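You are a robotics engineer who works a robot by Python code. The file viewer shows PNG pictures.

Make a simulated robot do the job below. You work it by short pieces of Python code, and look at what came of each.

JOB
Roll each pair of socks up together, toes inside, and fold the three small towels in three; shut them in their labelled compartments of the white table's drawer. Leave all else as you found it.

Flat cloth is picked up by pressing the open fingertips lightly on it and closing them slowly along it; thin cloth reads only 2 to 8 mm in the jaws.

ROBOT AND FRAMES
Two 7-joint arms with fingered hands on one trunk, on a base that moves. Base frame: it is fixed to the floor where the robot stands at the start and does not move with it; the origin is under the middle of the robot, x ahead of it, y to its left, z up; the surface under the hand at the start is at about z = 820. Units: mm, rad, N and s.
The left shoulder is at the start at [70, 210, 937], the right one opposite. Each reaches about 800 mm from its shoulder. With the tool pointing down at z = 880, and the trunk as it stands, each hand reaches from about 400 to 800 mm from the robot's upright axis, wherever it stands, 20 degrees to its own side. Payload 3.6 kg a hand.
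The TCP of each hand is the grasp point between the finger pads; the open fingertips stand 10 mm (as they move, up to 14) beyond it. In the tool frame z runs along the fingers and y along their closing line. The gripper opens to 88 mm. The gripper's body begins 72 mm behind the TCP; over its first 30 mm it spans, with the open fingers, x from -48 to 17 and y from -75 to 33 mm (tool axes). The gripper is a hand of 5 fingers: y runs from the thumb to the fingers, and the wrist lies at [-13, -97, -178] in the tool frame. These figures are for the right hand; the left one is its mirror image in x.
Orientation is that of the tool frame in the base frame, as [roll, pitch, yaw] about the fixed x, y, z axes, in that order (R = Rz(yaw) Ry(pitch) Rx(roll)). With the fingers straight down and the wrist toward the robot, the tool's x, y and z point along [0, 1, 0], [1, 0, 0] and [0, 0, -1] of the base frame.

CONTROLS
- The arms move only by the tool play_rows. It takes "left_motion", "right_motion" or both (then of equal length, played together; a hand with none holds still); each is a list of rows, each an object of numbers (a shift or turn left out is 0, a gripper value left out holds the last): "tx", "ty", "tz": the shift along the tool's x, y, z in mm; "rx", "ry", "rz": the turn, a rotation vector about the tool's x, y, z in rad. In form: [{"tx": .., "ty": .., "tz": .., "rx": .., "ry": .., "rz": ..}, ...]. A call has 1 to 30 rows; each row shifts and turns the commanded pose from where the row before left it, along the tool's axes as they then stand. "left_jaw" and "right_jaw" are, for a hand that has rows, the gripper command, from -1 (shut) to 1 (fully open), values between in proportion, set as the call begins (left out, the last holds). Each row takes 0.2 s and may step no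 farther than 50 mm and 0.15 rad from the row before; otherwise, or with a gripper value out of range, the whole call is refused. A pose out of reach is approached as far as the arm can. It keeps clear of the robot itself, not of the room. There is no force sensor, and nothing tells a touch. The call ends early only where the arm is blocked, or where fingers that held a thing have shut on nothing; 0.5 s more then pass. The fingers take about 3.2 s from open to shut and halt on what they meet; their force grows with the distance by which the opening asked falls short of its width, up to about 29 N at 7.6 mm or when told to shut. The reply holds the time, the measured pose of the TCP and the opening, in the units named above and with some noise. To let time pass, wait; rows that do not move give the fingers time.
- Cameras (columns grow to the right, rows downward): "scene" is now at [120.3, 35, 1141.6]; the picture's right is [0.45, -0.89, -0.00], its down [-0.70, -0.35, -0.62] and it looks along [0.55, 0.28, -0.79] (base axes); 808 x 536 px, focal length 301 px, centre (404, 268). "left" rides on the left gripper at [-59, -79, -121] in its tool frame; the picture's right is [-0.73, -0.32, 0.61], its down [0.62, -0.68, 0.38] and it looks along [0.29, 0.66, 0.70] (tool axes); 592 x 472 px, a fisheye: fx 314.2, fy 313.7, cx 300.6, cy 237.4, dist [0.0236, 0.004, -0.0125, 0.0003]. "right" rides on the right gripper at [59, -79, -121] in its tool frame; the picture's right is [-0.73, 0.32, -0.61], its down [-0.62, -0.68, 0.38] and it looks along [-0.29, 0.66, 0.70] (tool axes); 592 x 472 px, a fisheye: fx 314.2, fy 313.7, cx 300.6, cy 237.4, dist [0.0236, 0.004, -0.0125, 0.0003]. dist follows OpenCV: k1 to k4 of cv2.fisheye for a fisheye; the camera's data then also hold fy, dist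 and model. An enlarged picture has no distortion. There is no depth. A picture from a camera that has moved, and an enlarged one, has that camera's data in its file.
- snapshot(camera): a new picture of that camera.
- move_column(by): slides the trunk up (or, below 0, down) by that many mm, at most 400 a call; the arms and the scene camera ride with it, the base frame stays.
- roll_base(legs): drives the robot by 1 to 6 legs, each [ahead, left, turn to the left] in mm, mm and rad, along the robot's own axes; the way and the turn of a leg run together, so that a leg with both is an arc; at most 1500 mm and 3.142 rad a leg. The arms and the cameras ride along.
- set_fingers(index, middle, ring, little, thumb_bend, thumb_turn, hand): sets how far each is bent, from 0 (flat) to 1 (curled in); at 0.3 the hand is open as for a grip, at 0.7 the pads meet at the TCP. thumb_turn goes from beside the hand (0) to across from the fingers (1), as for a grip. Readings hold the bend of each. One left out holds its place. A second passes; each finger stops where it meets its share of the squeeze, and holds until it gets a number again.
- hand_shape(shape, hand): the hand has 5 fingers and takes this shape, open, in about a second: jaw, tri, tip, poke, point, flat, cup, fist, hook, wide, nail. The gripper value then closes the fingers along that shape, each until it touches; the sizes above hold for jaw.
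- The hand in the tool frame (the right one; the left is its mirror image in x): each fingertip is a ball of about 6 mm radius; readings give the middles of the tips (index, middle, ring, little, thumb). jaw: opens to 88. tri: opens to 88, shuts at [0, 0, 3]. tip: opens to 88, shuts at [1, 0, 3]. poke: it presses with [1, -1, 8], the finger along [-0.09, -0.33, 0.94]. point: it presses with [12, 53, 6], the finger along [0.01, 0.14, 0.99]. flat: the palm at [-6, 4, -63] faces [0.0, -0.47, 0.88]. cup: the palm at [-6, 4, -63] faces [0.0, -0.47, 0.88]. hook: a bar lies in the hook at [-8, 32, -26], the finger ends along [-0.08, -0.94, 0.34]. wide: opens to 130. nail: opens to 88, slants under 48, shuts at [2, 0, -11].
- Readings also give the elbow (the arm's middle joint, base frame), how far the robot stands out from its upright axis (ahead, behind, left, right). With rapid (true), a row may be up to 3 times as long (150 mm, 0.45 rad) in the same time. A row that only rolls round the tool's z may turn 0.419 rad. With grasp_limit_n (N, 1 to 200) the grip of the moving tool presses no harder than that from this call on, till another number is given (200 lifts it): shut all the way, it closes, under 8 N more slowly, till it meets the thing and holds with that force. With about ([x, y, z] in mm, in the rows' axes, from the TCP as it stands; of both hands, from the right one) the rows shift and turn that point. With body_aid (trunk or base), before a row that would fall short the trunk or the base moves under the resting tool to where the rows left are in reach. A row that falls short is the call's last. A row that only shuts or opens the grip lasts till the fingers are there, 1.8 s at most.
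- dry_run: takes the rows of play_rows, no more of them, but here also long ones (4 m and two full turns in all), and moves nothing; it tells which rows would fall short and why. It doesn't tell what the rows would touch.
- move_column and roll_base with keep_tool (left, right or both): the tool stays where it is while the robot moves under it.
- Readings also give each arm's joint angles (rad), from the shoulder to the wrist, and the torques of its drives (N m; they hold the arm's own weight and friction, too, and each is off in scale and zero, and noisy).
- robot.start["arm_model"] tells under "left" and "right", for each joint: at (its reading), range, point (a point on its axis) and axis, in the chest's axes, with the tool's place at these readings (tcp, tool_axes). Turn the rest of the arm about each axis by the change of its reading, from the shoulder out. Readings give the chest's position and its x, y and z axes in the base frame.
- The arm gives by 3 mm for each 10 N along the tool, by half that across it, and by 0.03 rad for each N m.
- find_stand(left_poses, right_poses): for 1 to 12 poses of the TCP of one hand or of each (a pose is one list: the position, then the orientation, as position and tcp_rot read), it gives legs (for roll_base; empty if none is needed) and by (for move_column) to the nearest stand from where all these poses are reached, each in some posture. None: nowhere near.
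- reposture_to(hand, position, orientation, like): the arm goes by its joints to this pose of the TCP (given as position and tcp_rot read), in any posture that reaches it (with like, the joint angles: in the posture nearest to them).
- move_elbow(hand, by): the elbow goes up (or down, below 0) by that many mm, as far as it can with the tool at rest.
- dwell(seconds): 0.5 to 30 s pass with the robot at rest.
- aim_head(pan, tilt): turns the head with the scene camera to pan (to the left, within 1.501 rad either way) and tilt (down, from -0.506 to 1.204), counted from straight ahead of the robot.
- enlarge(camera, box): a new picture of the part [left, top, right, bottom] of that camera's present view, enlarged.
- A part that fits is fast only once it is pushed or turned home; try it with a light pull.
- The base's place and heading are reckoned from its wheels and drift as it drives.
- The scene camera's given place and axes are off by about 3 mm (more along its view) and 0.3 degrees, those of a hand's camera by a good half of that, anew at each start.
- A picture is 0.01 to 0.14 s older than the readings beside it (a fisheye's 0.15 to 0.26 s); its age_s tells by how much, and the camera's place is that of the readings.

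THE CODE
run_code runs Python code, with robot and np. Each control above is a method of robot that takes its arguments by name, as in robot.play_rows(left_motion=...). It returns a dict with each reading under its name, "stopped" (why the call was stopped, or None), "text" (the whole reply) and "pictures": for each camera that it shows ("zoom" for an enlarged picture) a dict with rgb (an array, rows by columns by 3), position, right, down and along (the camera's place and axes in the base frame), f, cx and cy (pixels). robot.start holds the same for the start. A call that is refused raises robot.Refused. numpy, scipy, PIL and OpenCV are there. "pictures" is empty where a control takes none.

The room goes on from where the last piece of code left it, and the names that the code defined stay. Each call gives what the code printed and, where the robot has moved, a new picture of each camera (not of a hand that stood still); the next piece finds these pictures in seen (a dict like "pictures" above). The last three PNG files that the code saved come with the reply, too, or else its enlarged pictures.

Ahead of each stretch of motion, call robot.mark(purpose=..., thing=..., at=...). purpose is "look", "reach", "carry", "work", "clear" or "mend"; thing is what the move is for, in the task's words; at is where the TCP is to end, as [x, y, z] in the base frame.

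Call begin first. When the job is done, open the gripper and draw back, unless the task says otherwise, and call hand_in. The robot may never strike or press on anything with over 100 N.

Request:
begin()

```text
The code runs in /workdir/runs/start0.
t: 0.0
left_position: [467.5, 324.5, 910.5]
left_tcp_rot: [-3.14, 0.0, 1.573]
left_opening: 87.8
left_shape: jaw
left_bend: [0.3, 0.3, 0.3, 0.3, 0.3, 0.97]
left_fingertips: [[-5.7, 49.0, 1.0], [8.3, 50.0, 2.5], [23.5, 49.6, -0.1], [36.3, 48.1, -15.7], [0.2, -49.9, 1.4]]
left_joint angles: [2.683, 1.29, -2.3, 2.061, 1.548, -1.267, 0.731]
left_joint torques: [7.58, -7.88, 5.44, -2.98, -0.32, 0.47, -0.06]
left_elbow: [134.0, 499.0, 1024.0]
right_position: [562.9, -76.4, 906.8]
right_tcp_rot: [-3.14, 0.002, 1.573]
right_opening: 87.8
right_shape: jaw
right_bend: [0.3, 0.3, 0.3, 0.3, 0.3, 0.97]
right_fingertips: [[5.4, 49.2, 1.4], [-9.4, 49.7, 2.7], [-23.5, 50.6, -0.4], [-36.5, 47.7, -16.1], [0.3, -50.1, 1.0]]
right_joint angles: [2.246, 0.487, -1.988, 1.703, -1.6, 1.168, -1.927]
right_joint torques: [8.11, -1.46, 3.52, -2.96, -0.51, -0.01, 0.0]
right_elbow: [299.0, -331.0, 1105.0]
trunk travel left (down, up): [-473.0, 467.0]
robot x, y, heading: [2.4, 0.0, -0.003]
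stands out: [630.0, 270.0, 570.0, 400.0]
chest position: [2.3, 0.9, 937.2]
chest axes: [[1.0, 0.0, -0.0025], [0.0, 1.0, -0.001], [0.0025, 0.001, 1.0]]
head pan, tilt: [0.466, 0.901]
at 0 s; pictures: scene, right, left
```

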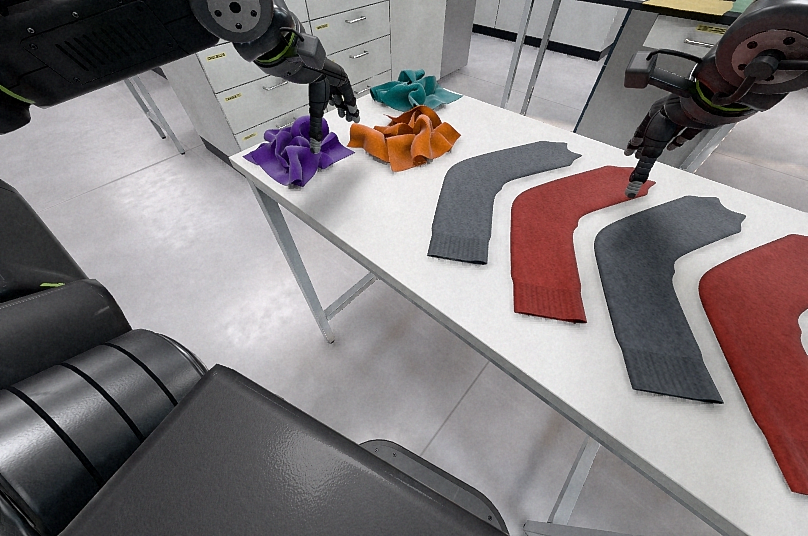

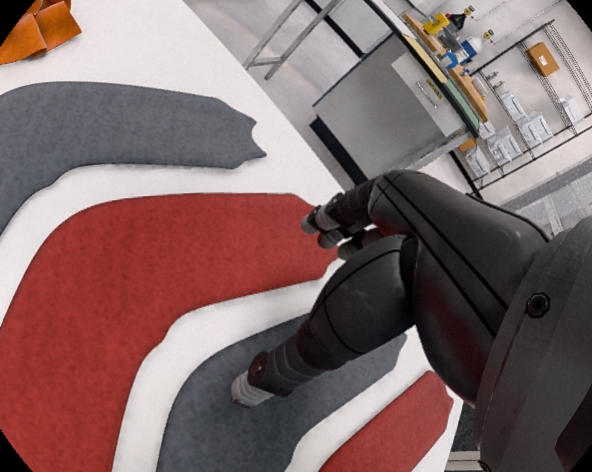

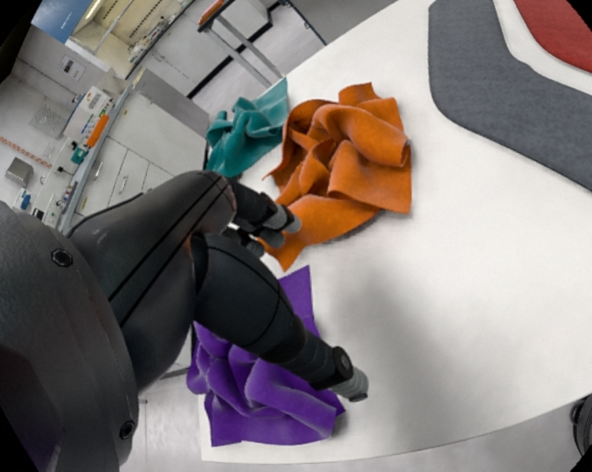

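```python
import json
s=robot.start
print(s.keys())
print(json.dumps(s['arm_model'],default=lambda o:o.tolist() if hasattr(o,'tolist') else str(o)))
for k,v in s['pictures'].items():
    print(k,{a:(b if a!='rgb' else b.shape) for a,b in v.items()})
print([m for m in dir(robot) if not m.startswith('_')])
import os; print(os.listdir('.'))
```

```text
dict_keys(['stopped', 'text', 't', 'left_position', 'left_tcp_rot', 'left_opening', 'left_shape', 'left_bend', 'left_fingertips', 'left_joint angles', 'left_joint torques', 'left_elbow', 'right_position', 'right_tcp_rot', 'right_opening', 'right_shape', 'right_bend', 'right_fingertips', 'right_joint angles', 'right_joint torques', 'right_elbow', 'trunk travel left (down, up)', 'robot x, y, heading', 'stands out', 'chest position', 'chest axes', 'head pan, tilt', 'pictures', 'arm_model'])
{"left": {"at": [2.68222, 1.28962, -2.29982, 2.06176, 1.54828, -1.26711, 0.73077], "range": [[-1.15192, 2.96706], [-0.40143, 2.56563], [-2.56563, 2.56563], [0.03491, 2.51327], [-2.86234, 2.86234], [-1.41372, 1.41372], [-3.00197, 3.00197]], "point": [[67.7, 141.5, 0.4], [67.7, 209.4, 0.5], [78.9, 297.8, 23.5], [131.8, 498.0, 87.4], [217.2, 460.6, 116.3], [365.4, 334.7, 153.9], [398.7, 334.9, 110.1]], "axis": [[0.0, -1.0, -0.001], [-0.8975, -0.0004, 0.4411], [-0.1224, -0.9605, -0.25], [0.3871, 0.1857, -0.9032], [-0.7482, 0.6356, -0.19], [-0.5299, -0.7449, -0.4053], [-0.6046, -0.0033, 0.7965]], "slides": [false, false, false, false, false, false, false], "tcp": [462.9, 322.8, -23.6], "tool_axes": [[-0.0023, 1.0, 0.0024], [1.0, 0.0023, 0.0035], [0.0035, 0.0024, -1.0]]}, "right": {"at": [2.24694, 0.48764, -1.9881, 1.70414, -1.59977, 1.1678, -1.92702], "range": [[-1.15192, 2.96706], [-0.40143, 2.56563], [-2.56563, 2.56563], [0.03491, 2.51327], [-2.86234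, 2.86234], [-1.41372, 1.41372], [-3.00197, 3.00197]], "point": [[67.7, -143.3, 0.2], [67.7, -211.2, 0.1], [131.0, -254.4, 51.1], [295.8, -331.6, 168.7], [363.7, -261.6, 173.5], [460.9, -90.7, 149.9], [494.2, -90.7, 106.1]], "axis": [[0.0, -1.0, -0.001], [0.6277, 0.0007, -0.7785], [0.6877, -0.4691, 0.554], [-0.426, 0.3572, 0.8312], [0.4913, 0.8628, -0.119], [-0.7471, 0.3472, -0.5669], [0.6046, 0.0004, -0.7965]], "slides": [false, false, false, false, false, false, false], "tcp": [558.4, -78.1, -27.6], "tool_axes": [[-0.0016, 1.0, -0.0007], [1.0, 0.0016, 0.0035], [0.0035, -0.0007, -1.0]]}}
scene {'position': array([ 120.3,   35. , 1141.6]), 'right': array([ 4.495e-01, -8.933e-01, -3.000e-04]), 'down': array([-0.7015, -0.3528, -0.6192]), 'along': array([ 0.5531,  0.2785, -0.7852]), 'f': 300.9, 'cx': 404.0, 'cy': 268.0, 'age_s': 0.036, 'rgb': (536, 808, 3)}
right {'position': array([ 484.6,  -17. , 1027.2]), 'right': array([ 0.3253, -0.7246,  0.6076]), 'down': array([-0.6798, -0.6257, -0.3823]), 'along': array([ 0.6572, -0.2887, -0.6961]), 'f': 314.2, 'cx': 300.6, 'cy': 237.4, 'fy': 313.7, 'dist': array([ 0.0236,  0.004 , -0.0125,  0.0003]), 'model': 'fisheye', 'age_s': 0.237, 'rgb': (472, 592, 3)}
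left {'position': array([ 389.6,  265.4, 1032.5]), 'right': array([-0.321 , -0.7255, -0.6087]), 'down': array([-0.6835,  0.6224, -0.3815]), 'along': array([ 0.6556,  0.2935, -0.6958]), 'f': 314.2, 'cx': 300.6, 'cy': 237.4, 'fy': 313.7, 'dist': array([ 0.0236,  0.004 , -0.0125,  0.0003]), 'model': 'fisheye', 'age_s': 0.244, 'rgb': (472, 592, 3)}
['Refused', 'start']
['now.json', '.link', '.new', '.mark', '.shown', 'printed.txt', 'pics']
at 0 s; pictures: none, as the robot has not moved
```

```python
from PIL import Image
import cv2
def save(p,name,scale=1):
    im=Image.fromarray(p['rgb'] if isinstance(p,dict) else p)
    if scale!=1: im=im.resize((int(im.width*scale),int(im.height*scale)),Image.LANCZOS)
    im.save(name)
robot.mark(purpose='look',thing='white table and its drawer',at=[563,-76,907])
r=robot.aim_head(pan=-0.35,tilt=0.8)
print(r['text'])
P1=r['pictures']['scene']
save(P1,'a.png',2)
```

```text
t: 1.5
left_position: [467.6, 324.9, 910.6]
left_tcp_rot: [-3.14, 0.0, 1.573]
left_opening: 87.8
left_shape: jaw
left_bend: [0.3, 0.3, 0.3, 0.3, 0.3, 0.97]
left_fingertips: [[-5.7, 49.0, 1.0], [8.3, 50.0, 2.5], [23.5, 49.6, -0.1], [36.3, 48.1, -15.7], [0.2, -49.9, 1.4]]
left_joint angles: [2.683, 1.29, -2.3, 2.059, 1.55, -1.267, 0.728]
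left_joint torques: [7.66, -8.06, 5.32, -2.83, -0.33, 0.46, -0.03]
left_elbow: [134.0, 499.0, 1024.0]
right_position: [563.0, -76.0, 907.2]
right_tcp_rot: [-3.14, 0.004, 1.573]
right_opening: 87.8
right_shape: jaw
right_bend: [0.3, 0.3, 0.3, 0.3, 0.3, 0.97]
right_fingertips: [[5.4, 49.2, 1.4], [-9.4, 49.7, 2.7], [-23.5, 50.6, -0.4], [-36.5, 47.7, -16.1], [0.3, -50.1, 1.0]]
right_joint angles: [2.246, 0.485, -1.988, 1.702, -1.597, 1.169, -1.929]
right_joint torques: [7.58, -0.68, 3.62, -2.88, -0.51, -0.01, 0.04]
right_elbow: [299.0, -330.0, 1106.0]
trunk travel left (down, up): [-473.0, 467.0]
robot x, y, heading: [2.4, 0.0, -0.003]
stands out: [630.0, 270.0, 570.0, 400.0]
chest position: [2.3, 0.9, 937.2]
chest axes: [[1.0, 0.0, -0.0025], [0.0, 1.0, -0.0009], [0.0025, 0.0009, 1.0]]
head pan, tilt: [-0.351, 0.798]
Traceback (most recent call last):
  File "code2", line 10, in <module>
    P1=r['pictures']['scene']
       ~~~~~~~~~~~~~^^^^^^^^^
KeyError: 'scene'
at 2 s; pictures: scene
```

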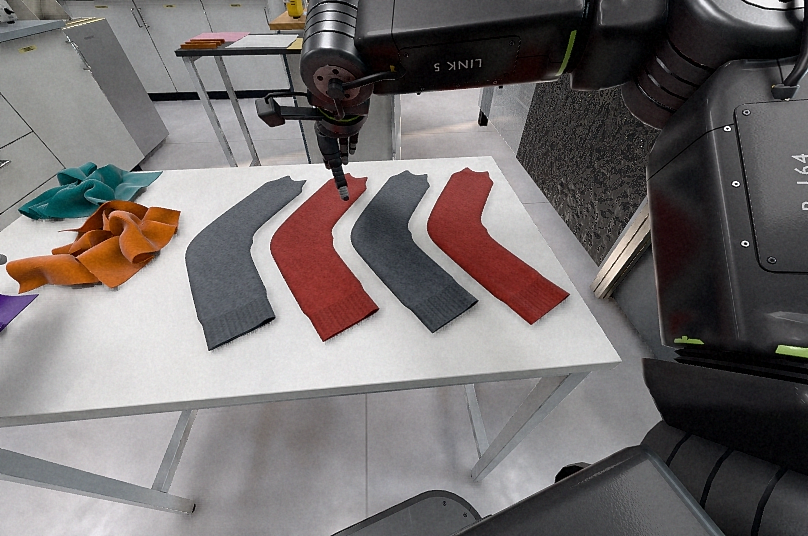

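```python
P1=seen['scene']
save(P1,'a.png',2)
save(robot.start['pictures']['scene'],'b.png',2)
z=robot.enlarge(camera='right',box=[300,20,500,180])
print(z.keys())
save(z['pictures']['zoom'],'c.png')
```

```text
dict_keys(['stopped', 'text', '2.10 times; it has an f, cx and cy of its own', 'pictures'])
at 2 s; pictures: a.png, b.png, c.png
```

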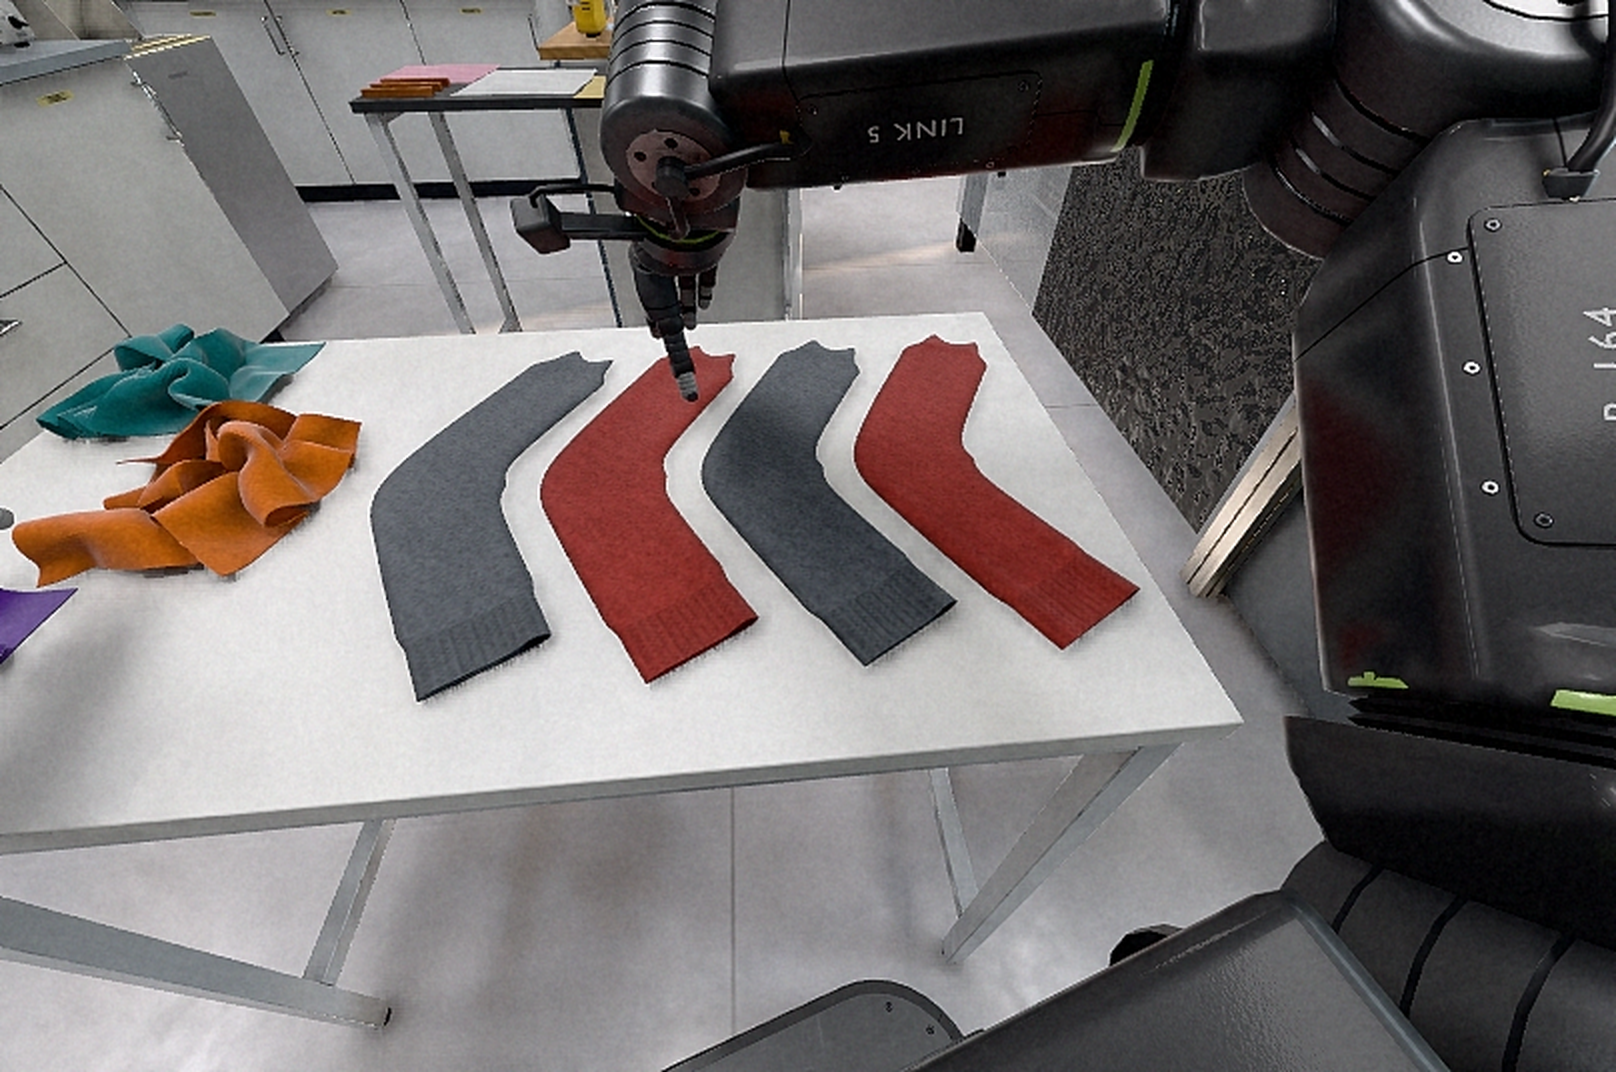

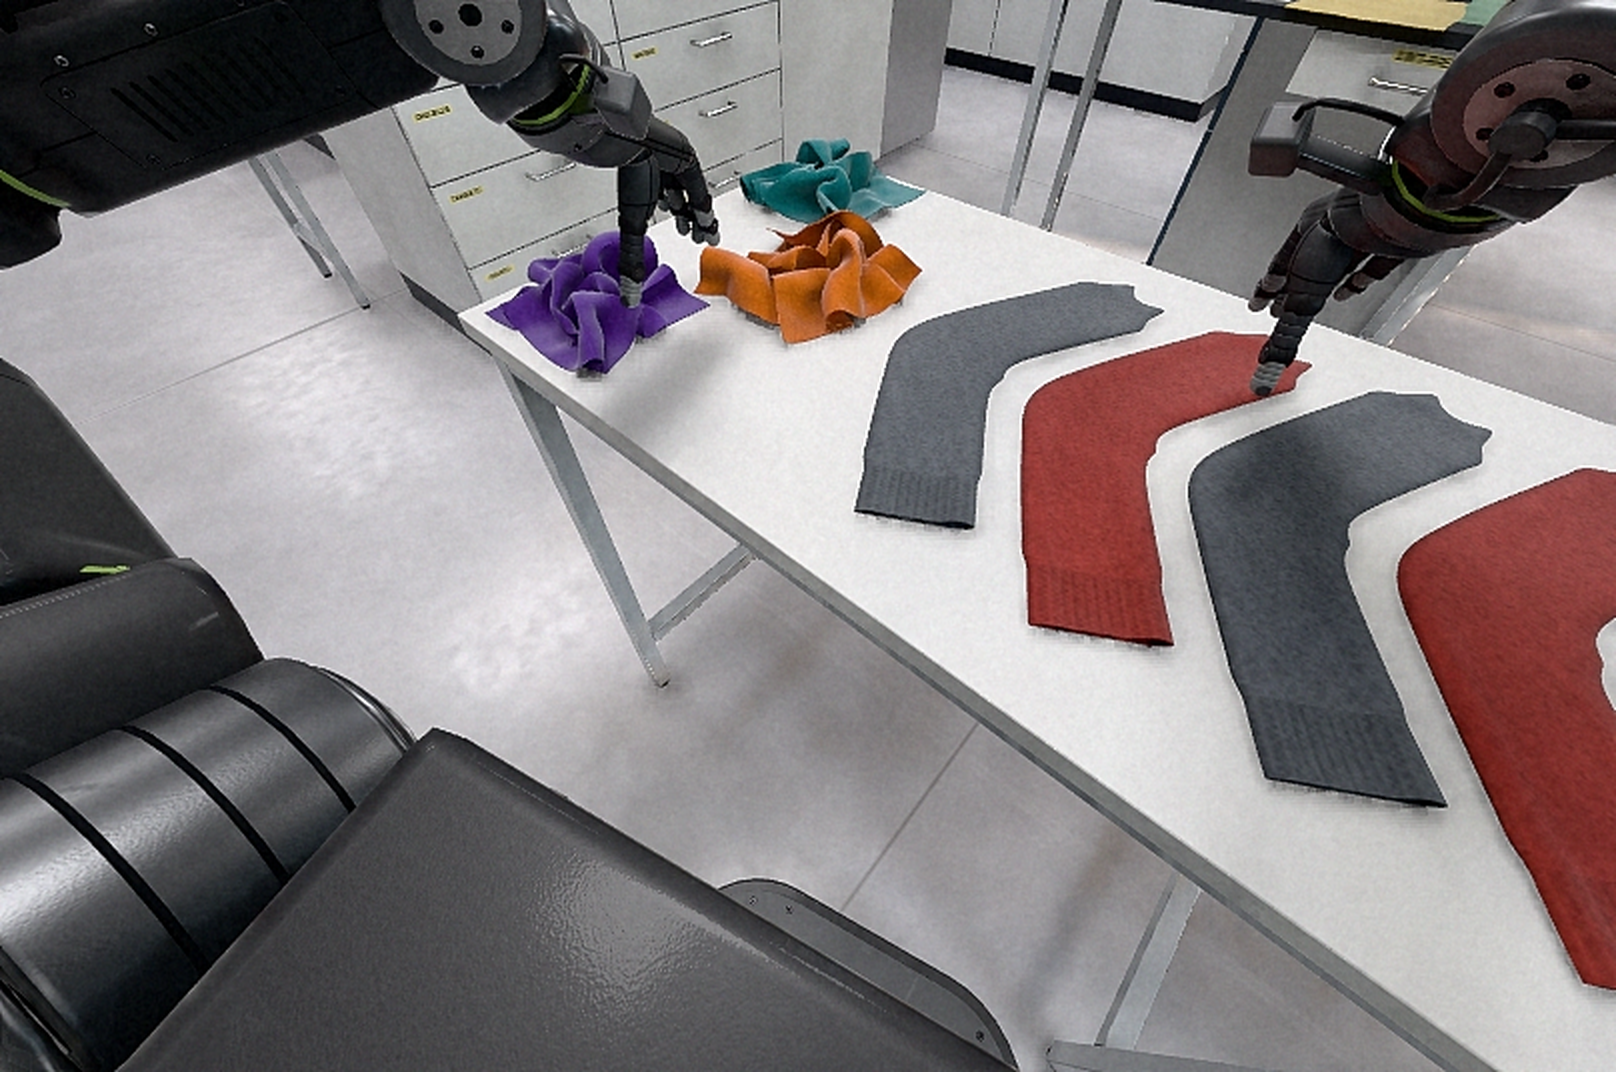

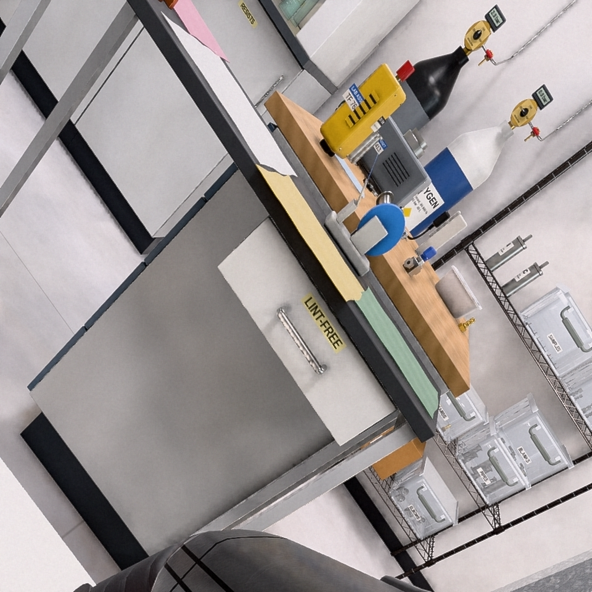

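```python
robot.mark(purpose='look',thing="white table's drawer",at=[563,-76,907])
r=robot.aim_head(pan=-1.35,tilt=0.3)
PR=robot.snapshot(camera='scene')['pictures']['scene']
save(PR,'a.png',2)
```

```text
at 3 s; pictures: scene, a.png
```

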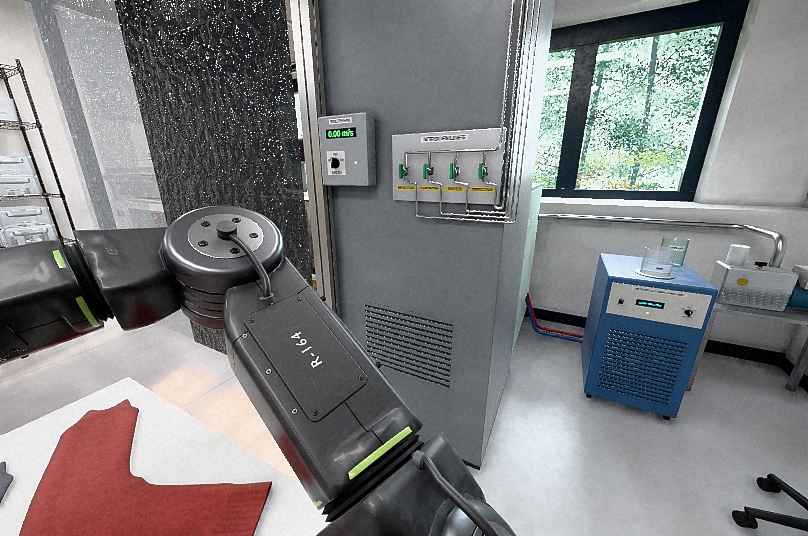

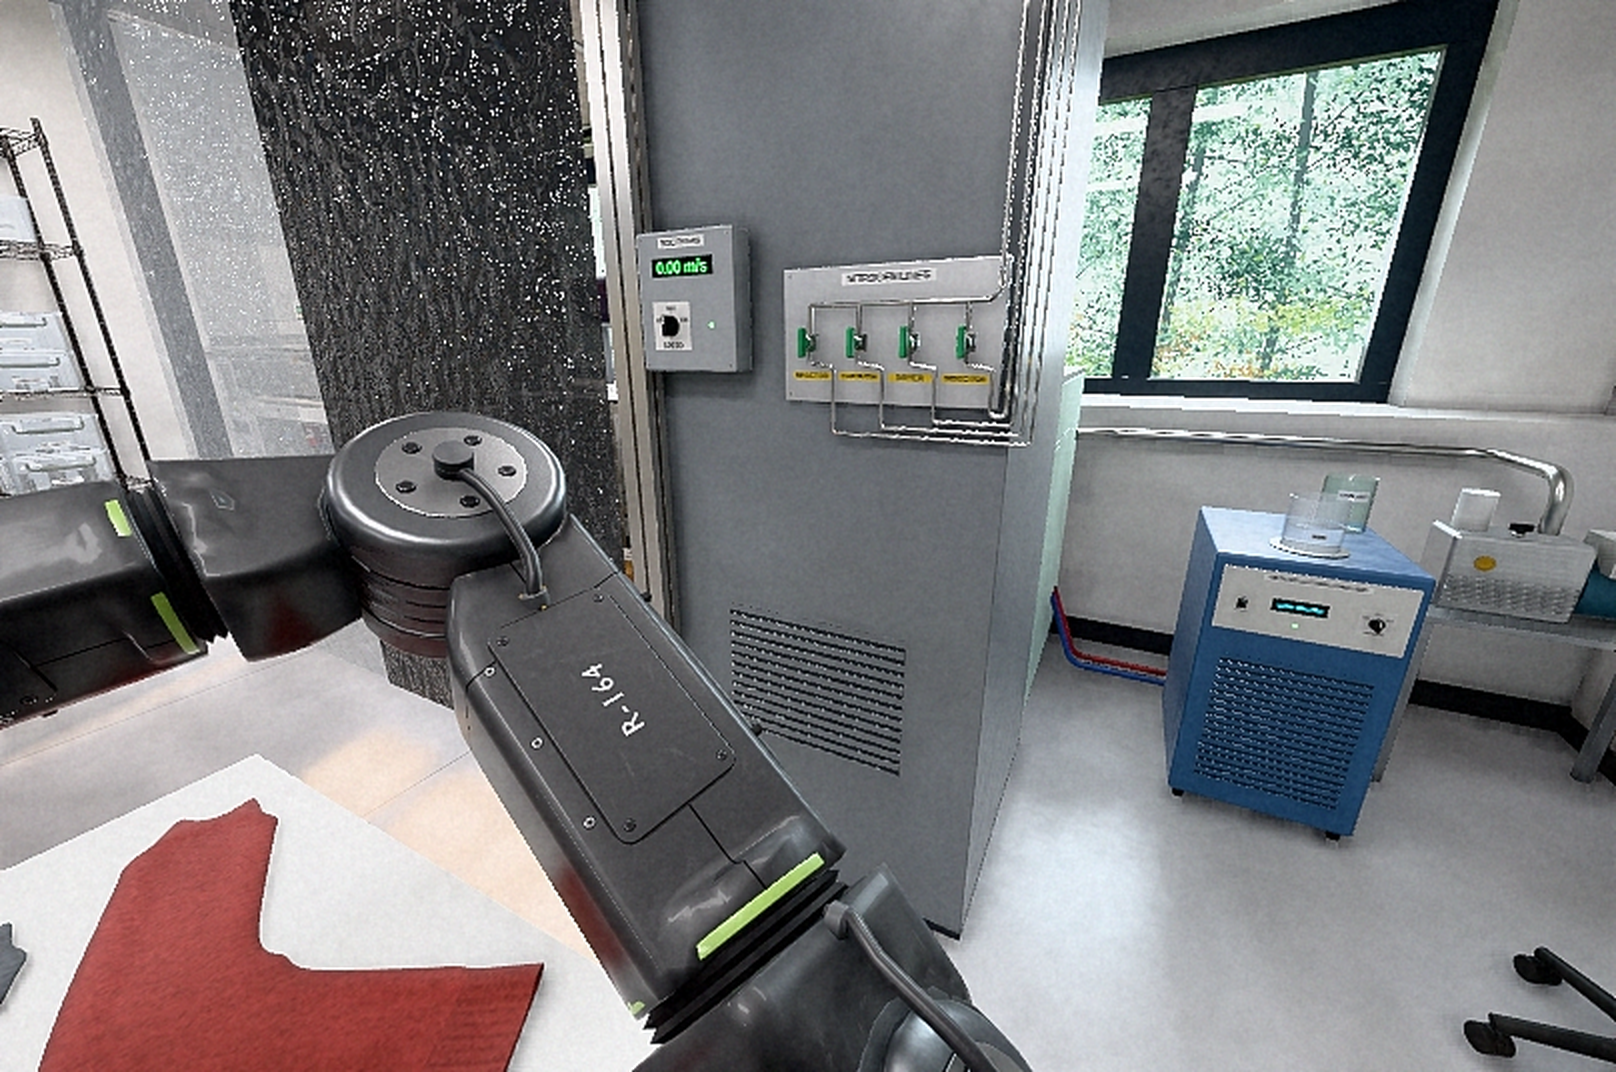

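```python
r=robot.aim_head(pan=1.45,tilt=0.3)
PL=robot.snapshot(camera='scene')['pictures']['scene']
save(PL,'a.png',2)
```

```text
at 6 s; pictures: scene, a.png
```

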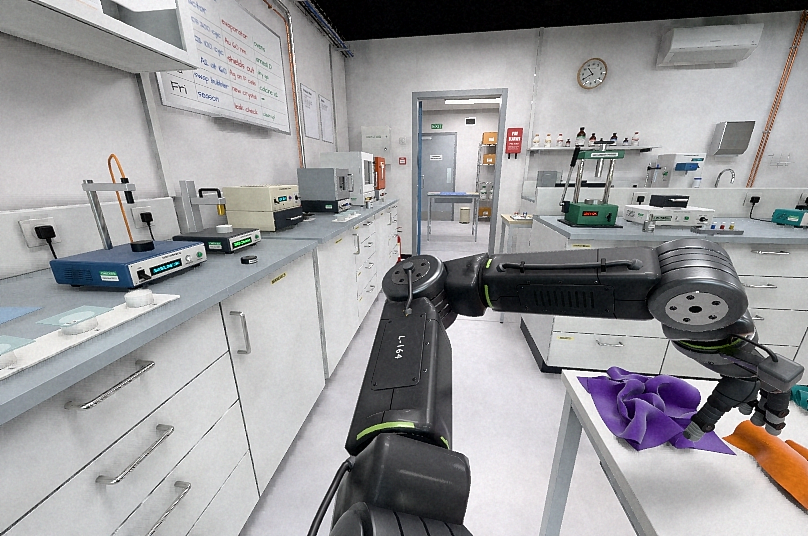

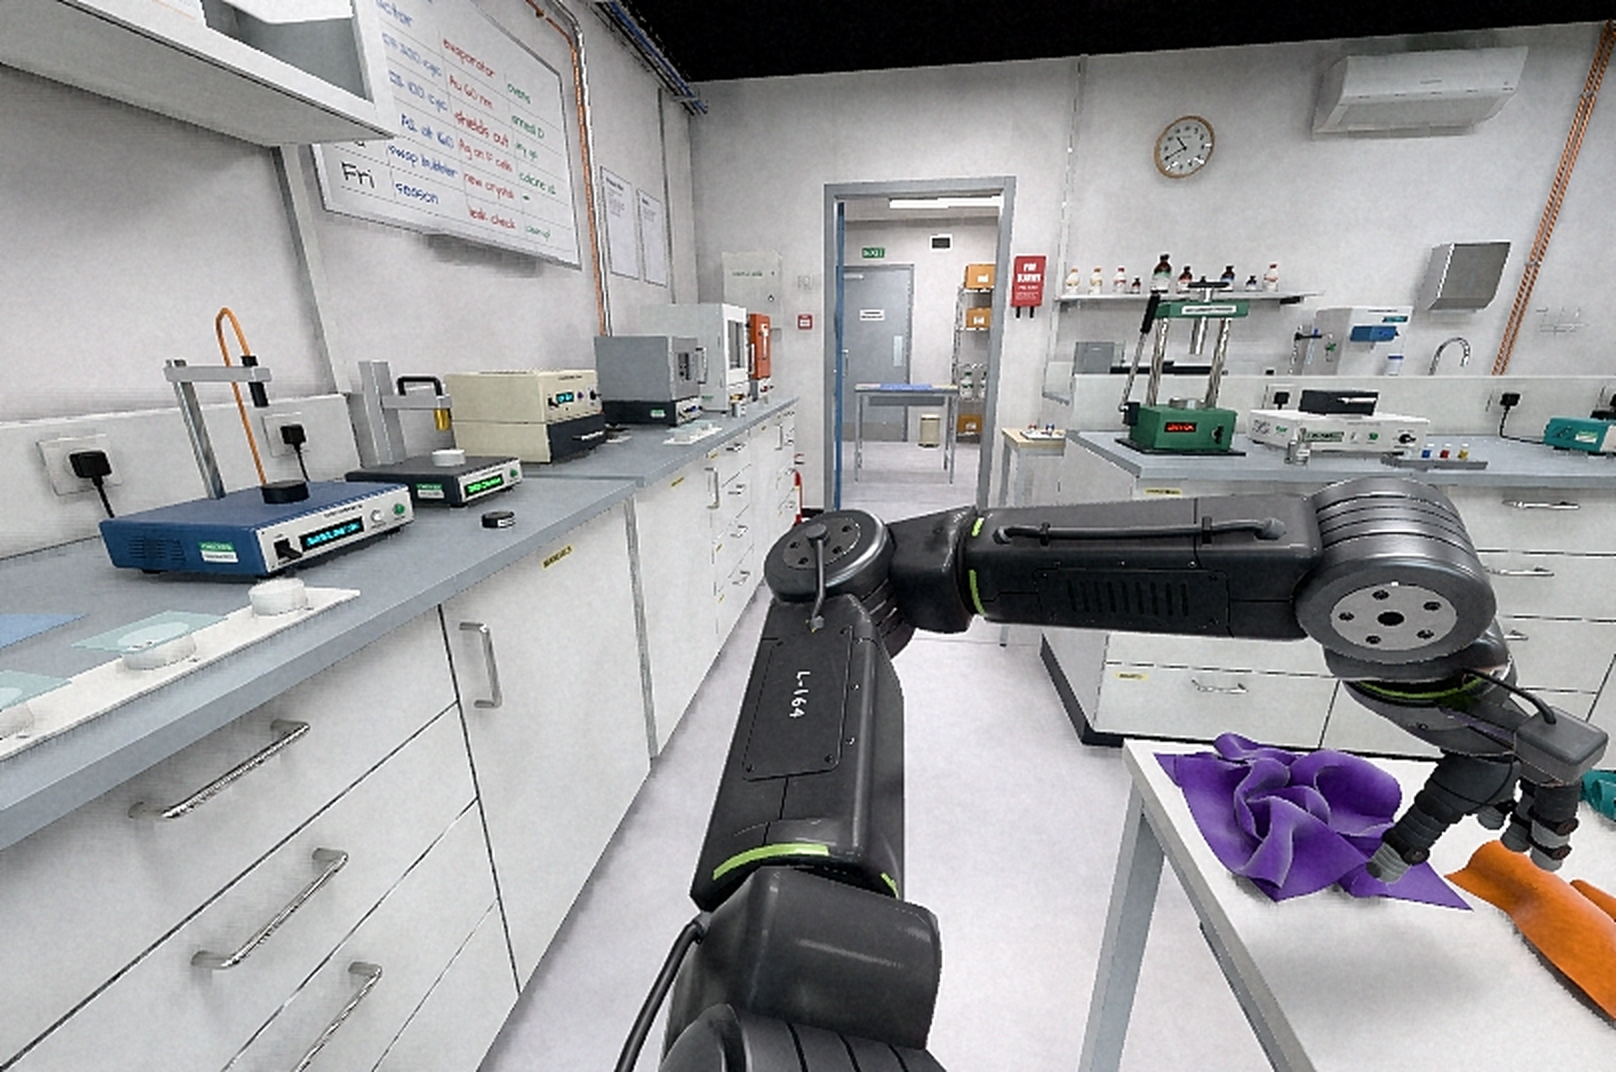

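```python
def zoom(cam,box,name=None):
    z=robot.enlarge(camera=cam,box=box)['pictures']['zoom']
    if name: save(z,name)
    return z
zoom('scene',[410,160,550,260],'a.png')
zoom('scene',[530,350,700,536],'b.png')
zoom('left',[100,0,350,130],'c.png')
```

```text
at 6 s; pictures: a.png, b.png, c.png
```

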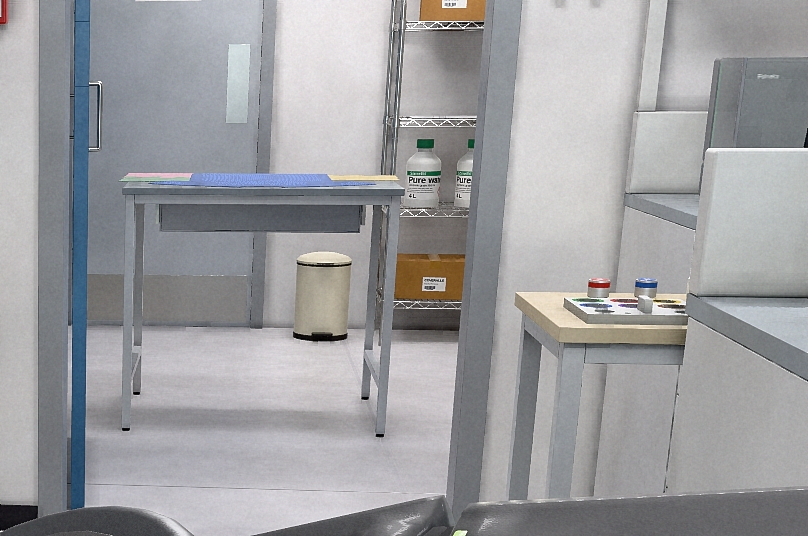

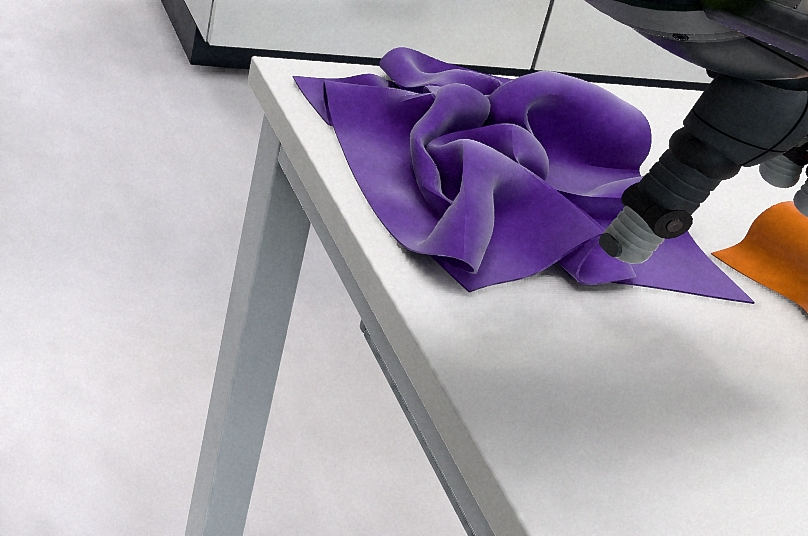

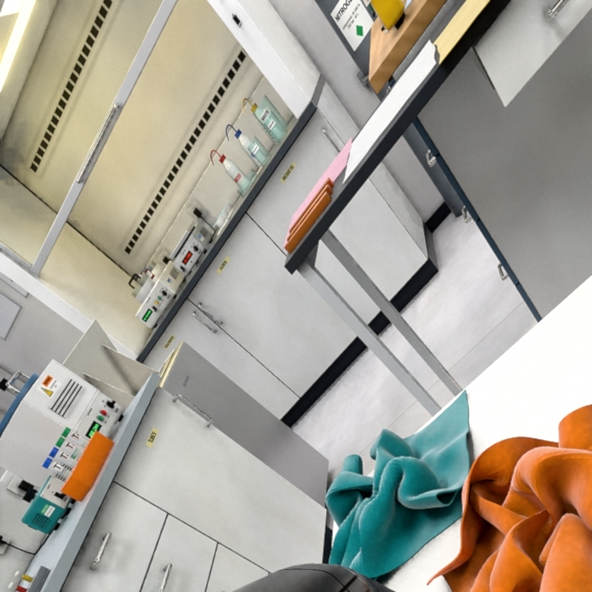

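```python
def ray(p,u,v):
    if p.get('model')=='fisheye':
        K=np.array([[p['f'],0,p['cx']],[0,p['fy'],p['cy']],[0,0,1.]])
        x=(u-p['cx'])/p['f']; y=(v-p['cy'])/p['fy']; td=np.hypot(x,y); th=td; k=p['dist']
        for _ in range(20):
            f=th*(1+k[0]*th**2+k[1]*th**4+k[2]*th**6+k[3]*th**8)-td
            df=1+3*k[0]*th**2+5*k[1]*th**4+7*k[2]*th**6+9*k[3]*th**8
            th-=f/df
        s=np.sin(th)/max(td,1e-9); c=np.array([x*s,y*s,np.cos(th)])
    else:
        c=np.array([(u-p['cx'])/p['f'],(v-p['cy'])/p['f'],1.])
    d=c[0]*np.array(p['right'])+c[1]*np.array(p['down'])+c[2]*np.array(p['along'])
    return np.array(p['position'],float),d/np.linalg.norm(d)
def onz(p,u,v,z=820):
    o,d=ray(p,u,v); return o+d*(z-o[2])/d[2]
def proj(p,X):
    X=np.asarray(X,float); D=X-np.array(p['position'])
    x=D@np.array(p['right']);y=D@np.array(p['down']);z=D@np.array(p['along'])
    if p.get('model')=='fisheye':
        r=np.hypot(x,y); th=np.arctan2(r,z); k=p['dist']
        td=th*(1+k[0]*th**2+k[1]*th**4+k[2]*th**6+k[3]*th**8)
        r=np.maximum(r,1e-9)
        return np.stack([p['cx']+p['f']*td*x/r,p['cy']+p['fy']*td*y/r],-1)
    z=np.where(z>1e-6,z,1e-6)
    return np.stack([p['cx']+p['f']*x/z,p['cy']+p['f']*y/z],-1)
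def tri(*obs):
    A=np.zeros((3,3));b=np.zeros(3);R=[]
    for p,u,v in obs:
        o,d=ray(p,u,v);M=np.eye(3)-np.outer(d,d);A+=M;b+=M@o;R.append((o,M))
    X=np.linalg.solve(A,b)
    return X,[round(float(np.linalg.norm(M@(X-o))),1) for o,M in R]
np.set_printoptions(precision=1,suppress=True)
P0=robot.start['pictures']['scene']; PL0=robot.start['pictures']['left']; PR0=robot.start['pictures']['right']
print('near left',onz(P0,229,157),onz(PL,562,370))
print('near right',onz(P1,621,360)); print('far right',onz(P1,492,156),onz(PR,128,377))
print('far edge',onz(P1,162,171),onz(P0,463,95))
print(tri((P0,229,157),(PL0,202,461)))
print(tri((P0,581,155),(P1,306,180),(PR0,266,155)))
def ortho(p,x0=250,x1=900,y0=-500,y1=750,z=820,s=1.2,grid=True):
    xs=np.arange(x1,x0,-1/s); ys=np.arange(y1,y0,-1/s)
    Y,X=np.meshgrid(ys,xs)
    uv=proj(p,np.stack([X,Y,np.full_like(X,z)],-1)).astype(np.float32)
    im=cv2.remap(p['rgb'],uv[...,0],uv[...,1],cv2.INTER_CUBIC)
    if grid:
        ov=im.copy()
        for x in range(int(np.ceil(x0/50))*50,int(x1),50):
            r=int(round((x1-x)*s)); cv2.line(ov,(0,r),(im.shape[1],r),(0,160,255),1); cv2.putText(im,str(x),(2,r-2),0,0.45,(0,0,255),1);cv2.putText(ov,str(x),(2,r-2),0,0.45,(0,0,255),1)
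        for y in range(int(np.ceil(y0/50))*50,int(y1),50):
            c=int(round((y1-y)*s)); cv2.line(ov,(c,0),(c,im.shape[0]),(0,160,255),1); cv2.putText(im,str(y),(c+2,12),0,0.45,(0,0,255),1);cv2.putText(ov,str(y),(c+2,12),0,0.45,(0,0,255),1)
        im=cv2.addWeighted(im,0.6,ov,0.4,0)
    return im
save(ortho(P0),'a.png'); save(ortho(P1),'b.png')
```

```text
near left [438.3 571.3 820. ] [437.9 566.2 820. ]
near right [ 199.7 -325.7  820. ]
far right [ 708.4 -463.6  820. ] [ 700.3 -454.2  820. ]
far edge [894.2 264.1 820. ] [902.9 264.4 820. ]
(array([436. , 566.3, 821.6]), [1.3, 1.3])
(array([718.7, -29. , 834.9]), [0.8, 1.5, 1.0])
at 6 s; pictures: a.png, b.png
```

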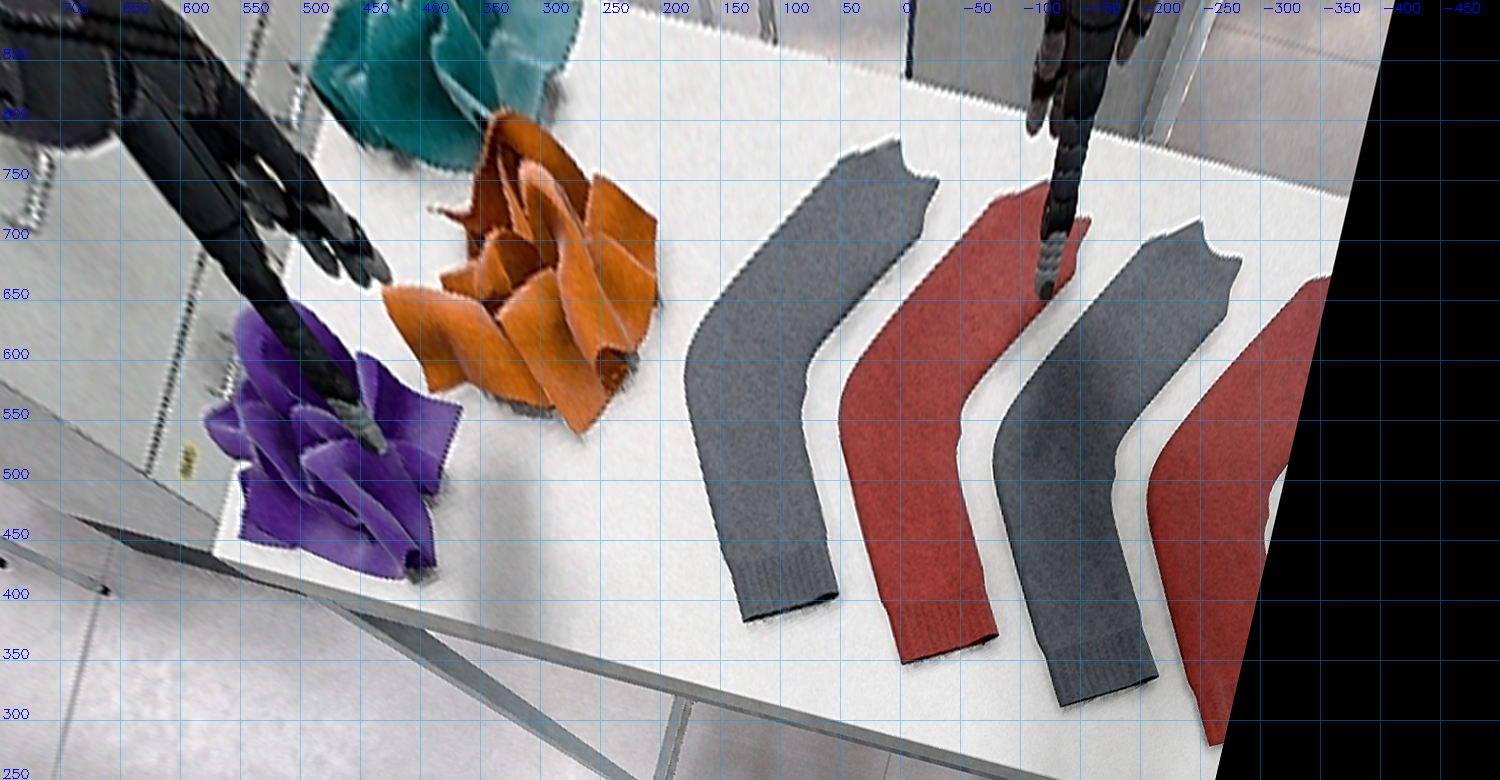

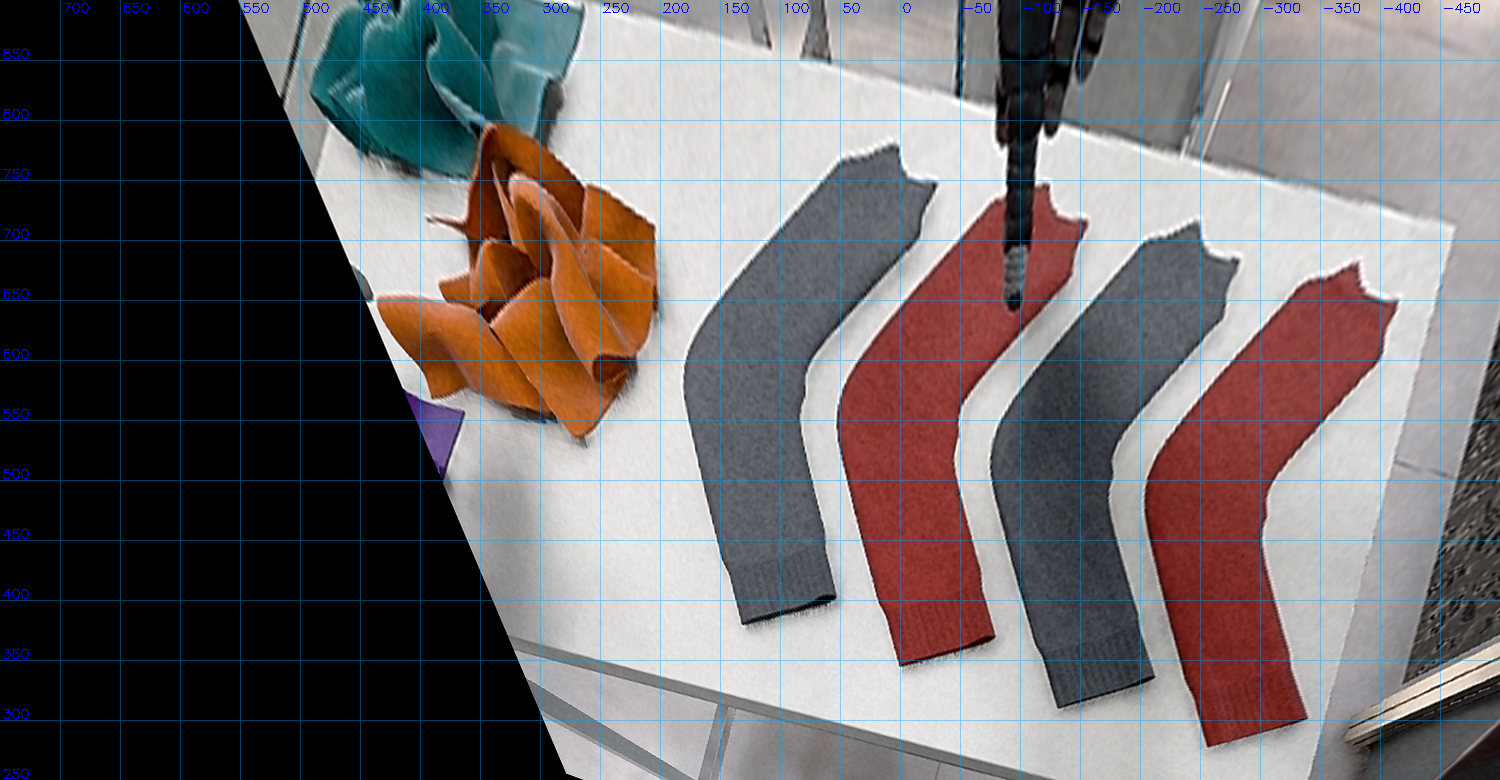

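```python
print(PL['position'],P1['position'],PR['position'])
for uv in [(240,535),(325,385),(380,290)]: print('bench foot',onz(PL,*uv,z=100))
for uv in [(0,405),(220,288),(316,242)]: print('bench top',onz(PL,*uv,z=900))
for uv in [(545,372)]: print('island',onz(PL,*uv,z=0))
print('column',onz(PR,479,470,0),'chair',onz(PR,740,520,30), 'chiller',onz(PR,588,398,0))
zb=zoom('scene',[580,400,660,470],'a.png')
TH=np.arctan2(-(438-200),(568+326)); print(TH)
nT=np.array([np.cos(TH),np.sin(TH),0]); lT=np.array([-np.sin(TH),np.cos(TH),0])
o,d=ray(PL,530+363/808*170*1.0,350+325/536*186)
zc=zoom('scene',[530,350,700,536]); o,d=ray(zc,363,325)
for n in [260,277,300,320,340,360,400,500]:
    X=o+d*(n-o@nT)/(d@nT); print(n,X,X@lT)
print(np.array([438,568,0])@lT,np.array([200,-326,0])@lT,np.array([438,568,0])@nT)
```

```text
[  64.    93.9 1193.9] [ 128.7  -26.7 1149.6] [  73.4  -90.  1194. ]
bench foot [-377.3  813.3  100. ]
bench foot [-201.4 1510.9  100. ]
bench foot [ 157.6 2886.8  100. ]
bench top [-434.8  486.9  900. ]
bench top [-342.2  913.7  900. ]
bench top [-174.9 1480.1  900. ]
island [1138.9 1596.1    0. ]
column [  -28.1 -1102.5     0. ] chair [ -924.9 -1087.3    30. ] chiller [ -631.2 -1681.9     0. ]
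-0.2601846226587086
260 [368.7 374.3 815.5] 456.5743111125926
277 [392.  395.8 786.6] 483.29049295740134
300 [423.5 424.8 747.4] 519.4359154533188
320 [450.9 450.  713.4] 550.8667176236819
340 [478.4 475.2 679.4] 582.297519794045
360 [505.8 500.5 645.3] 613.7283219644082
400 [560.6 550.9 577.2] 676.5899263051344
500 [697.7 677.1 407. ] 833.7439371569499
661.5619659699046 -263.57586159958794 277.13492234295353
at 6 s; pictures: a.png
```

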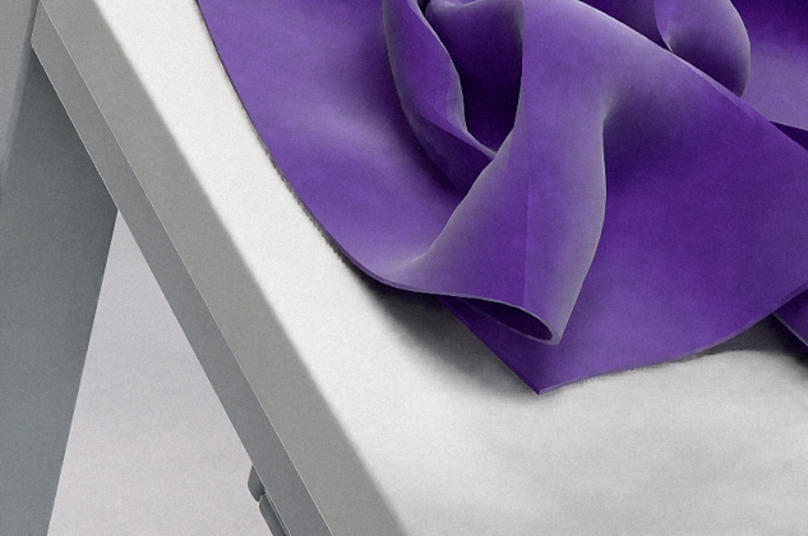

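```python
zoom('right',[170,70,340,240],'a.png')
zoom('left',[245,70,435,280],'b.png')
zoom('right',[280,310,460,470],'c.png')
```

```text
at 6 s; pictures: a.png, b.png, c.png
```

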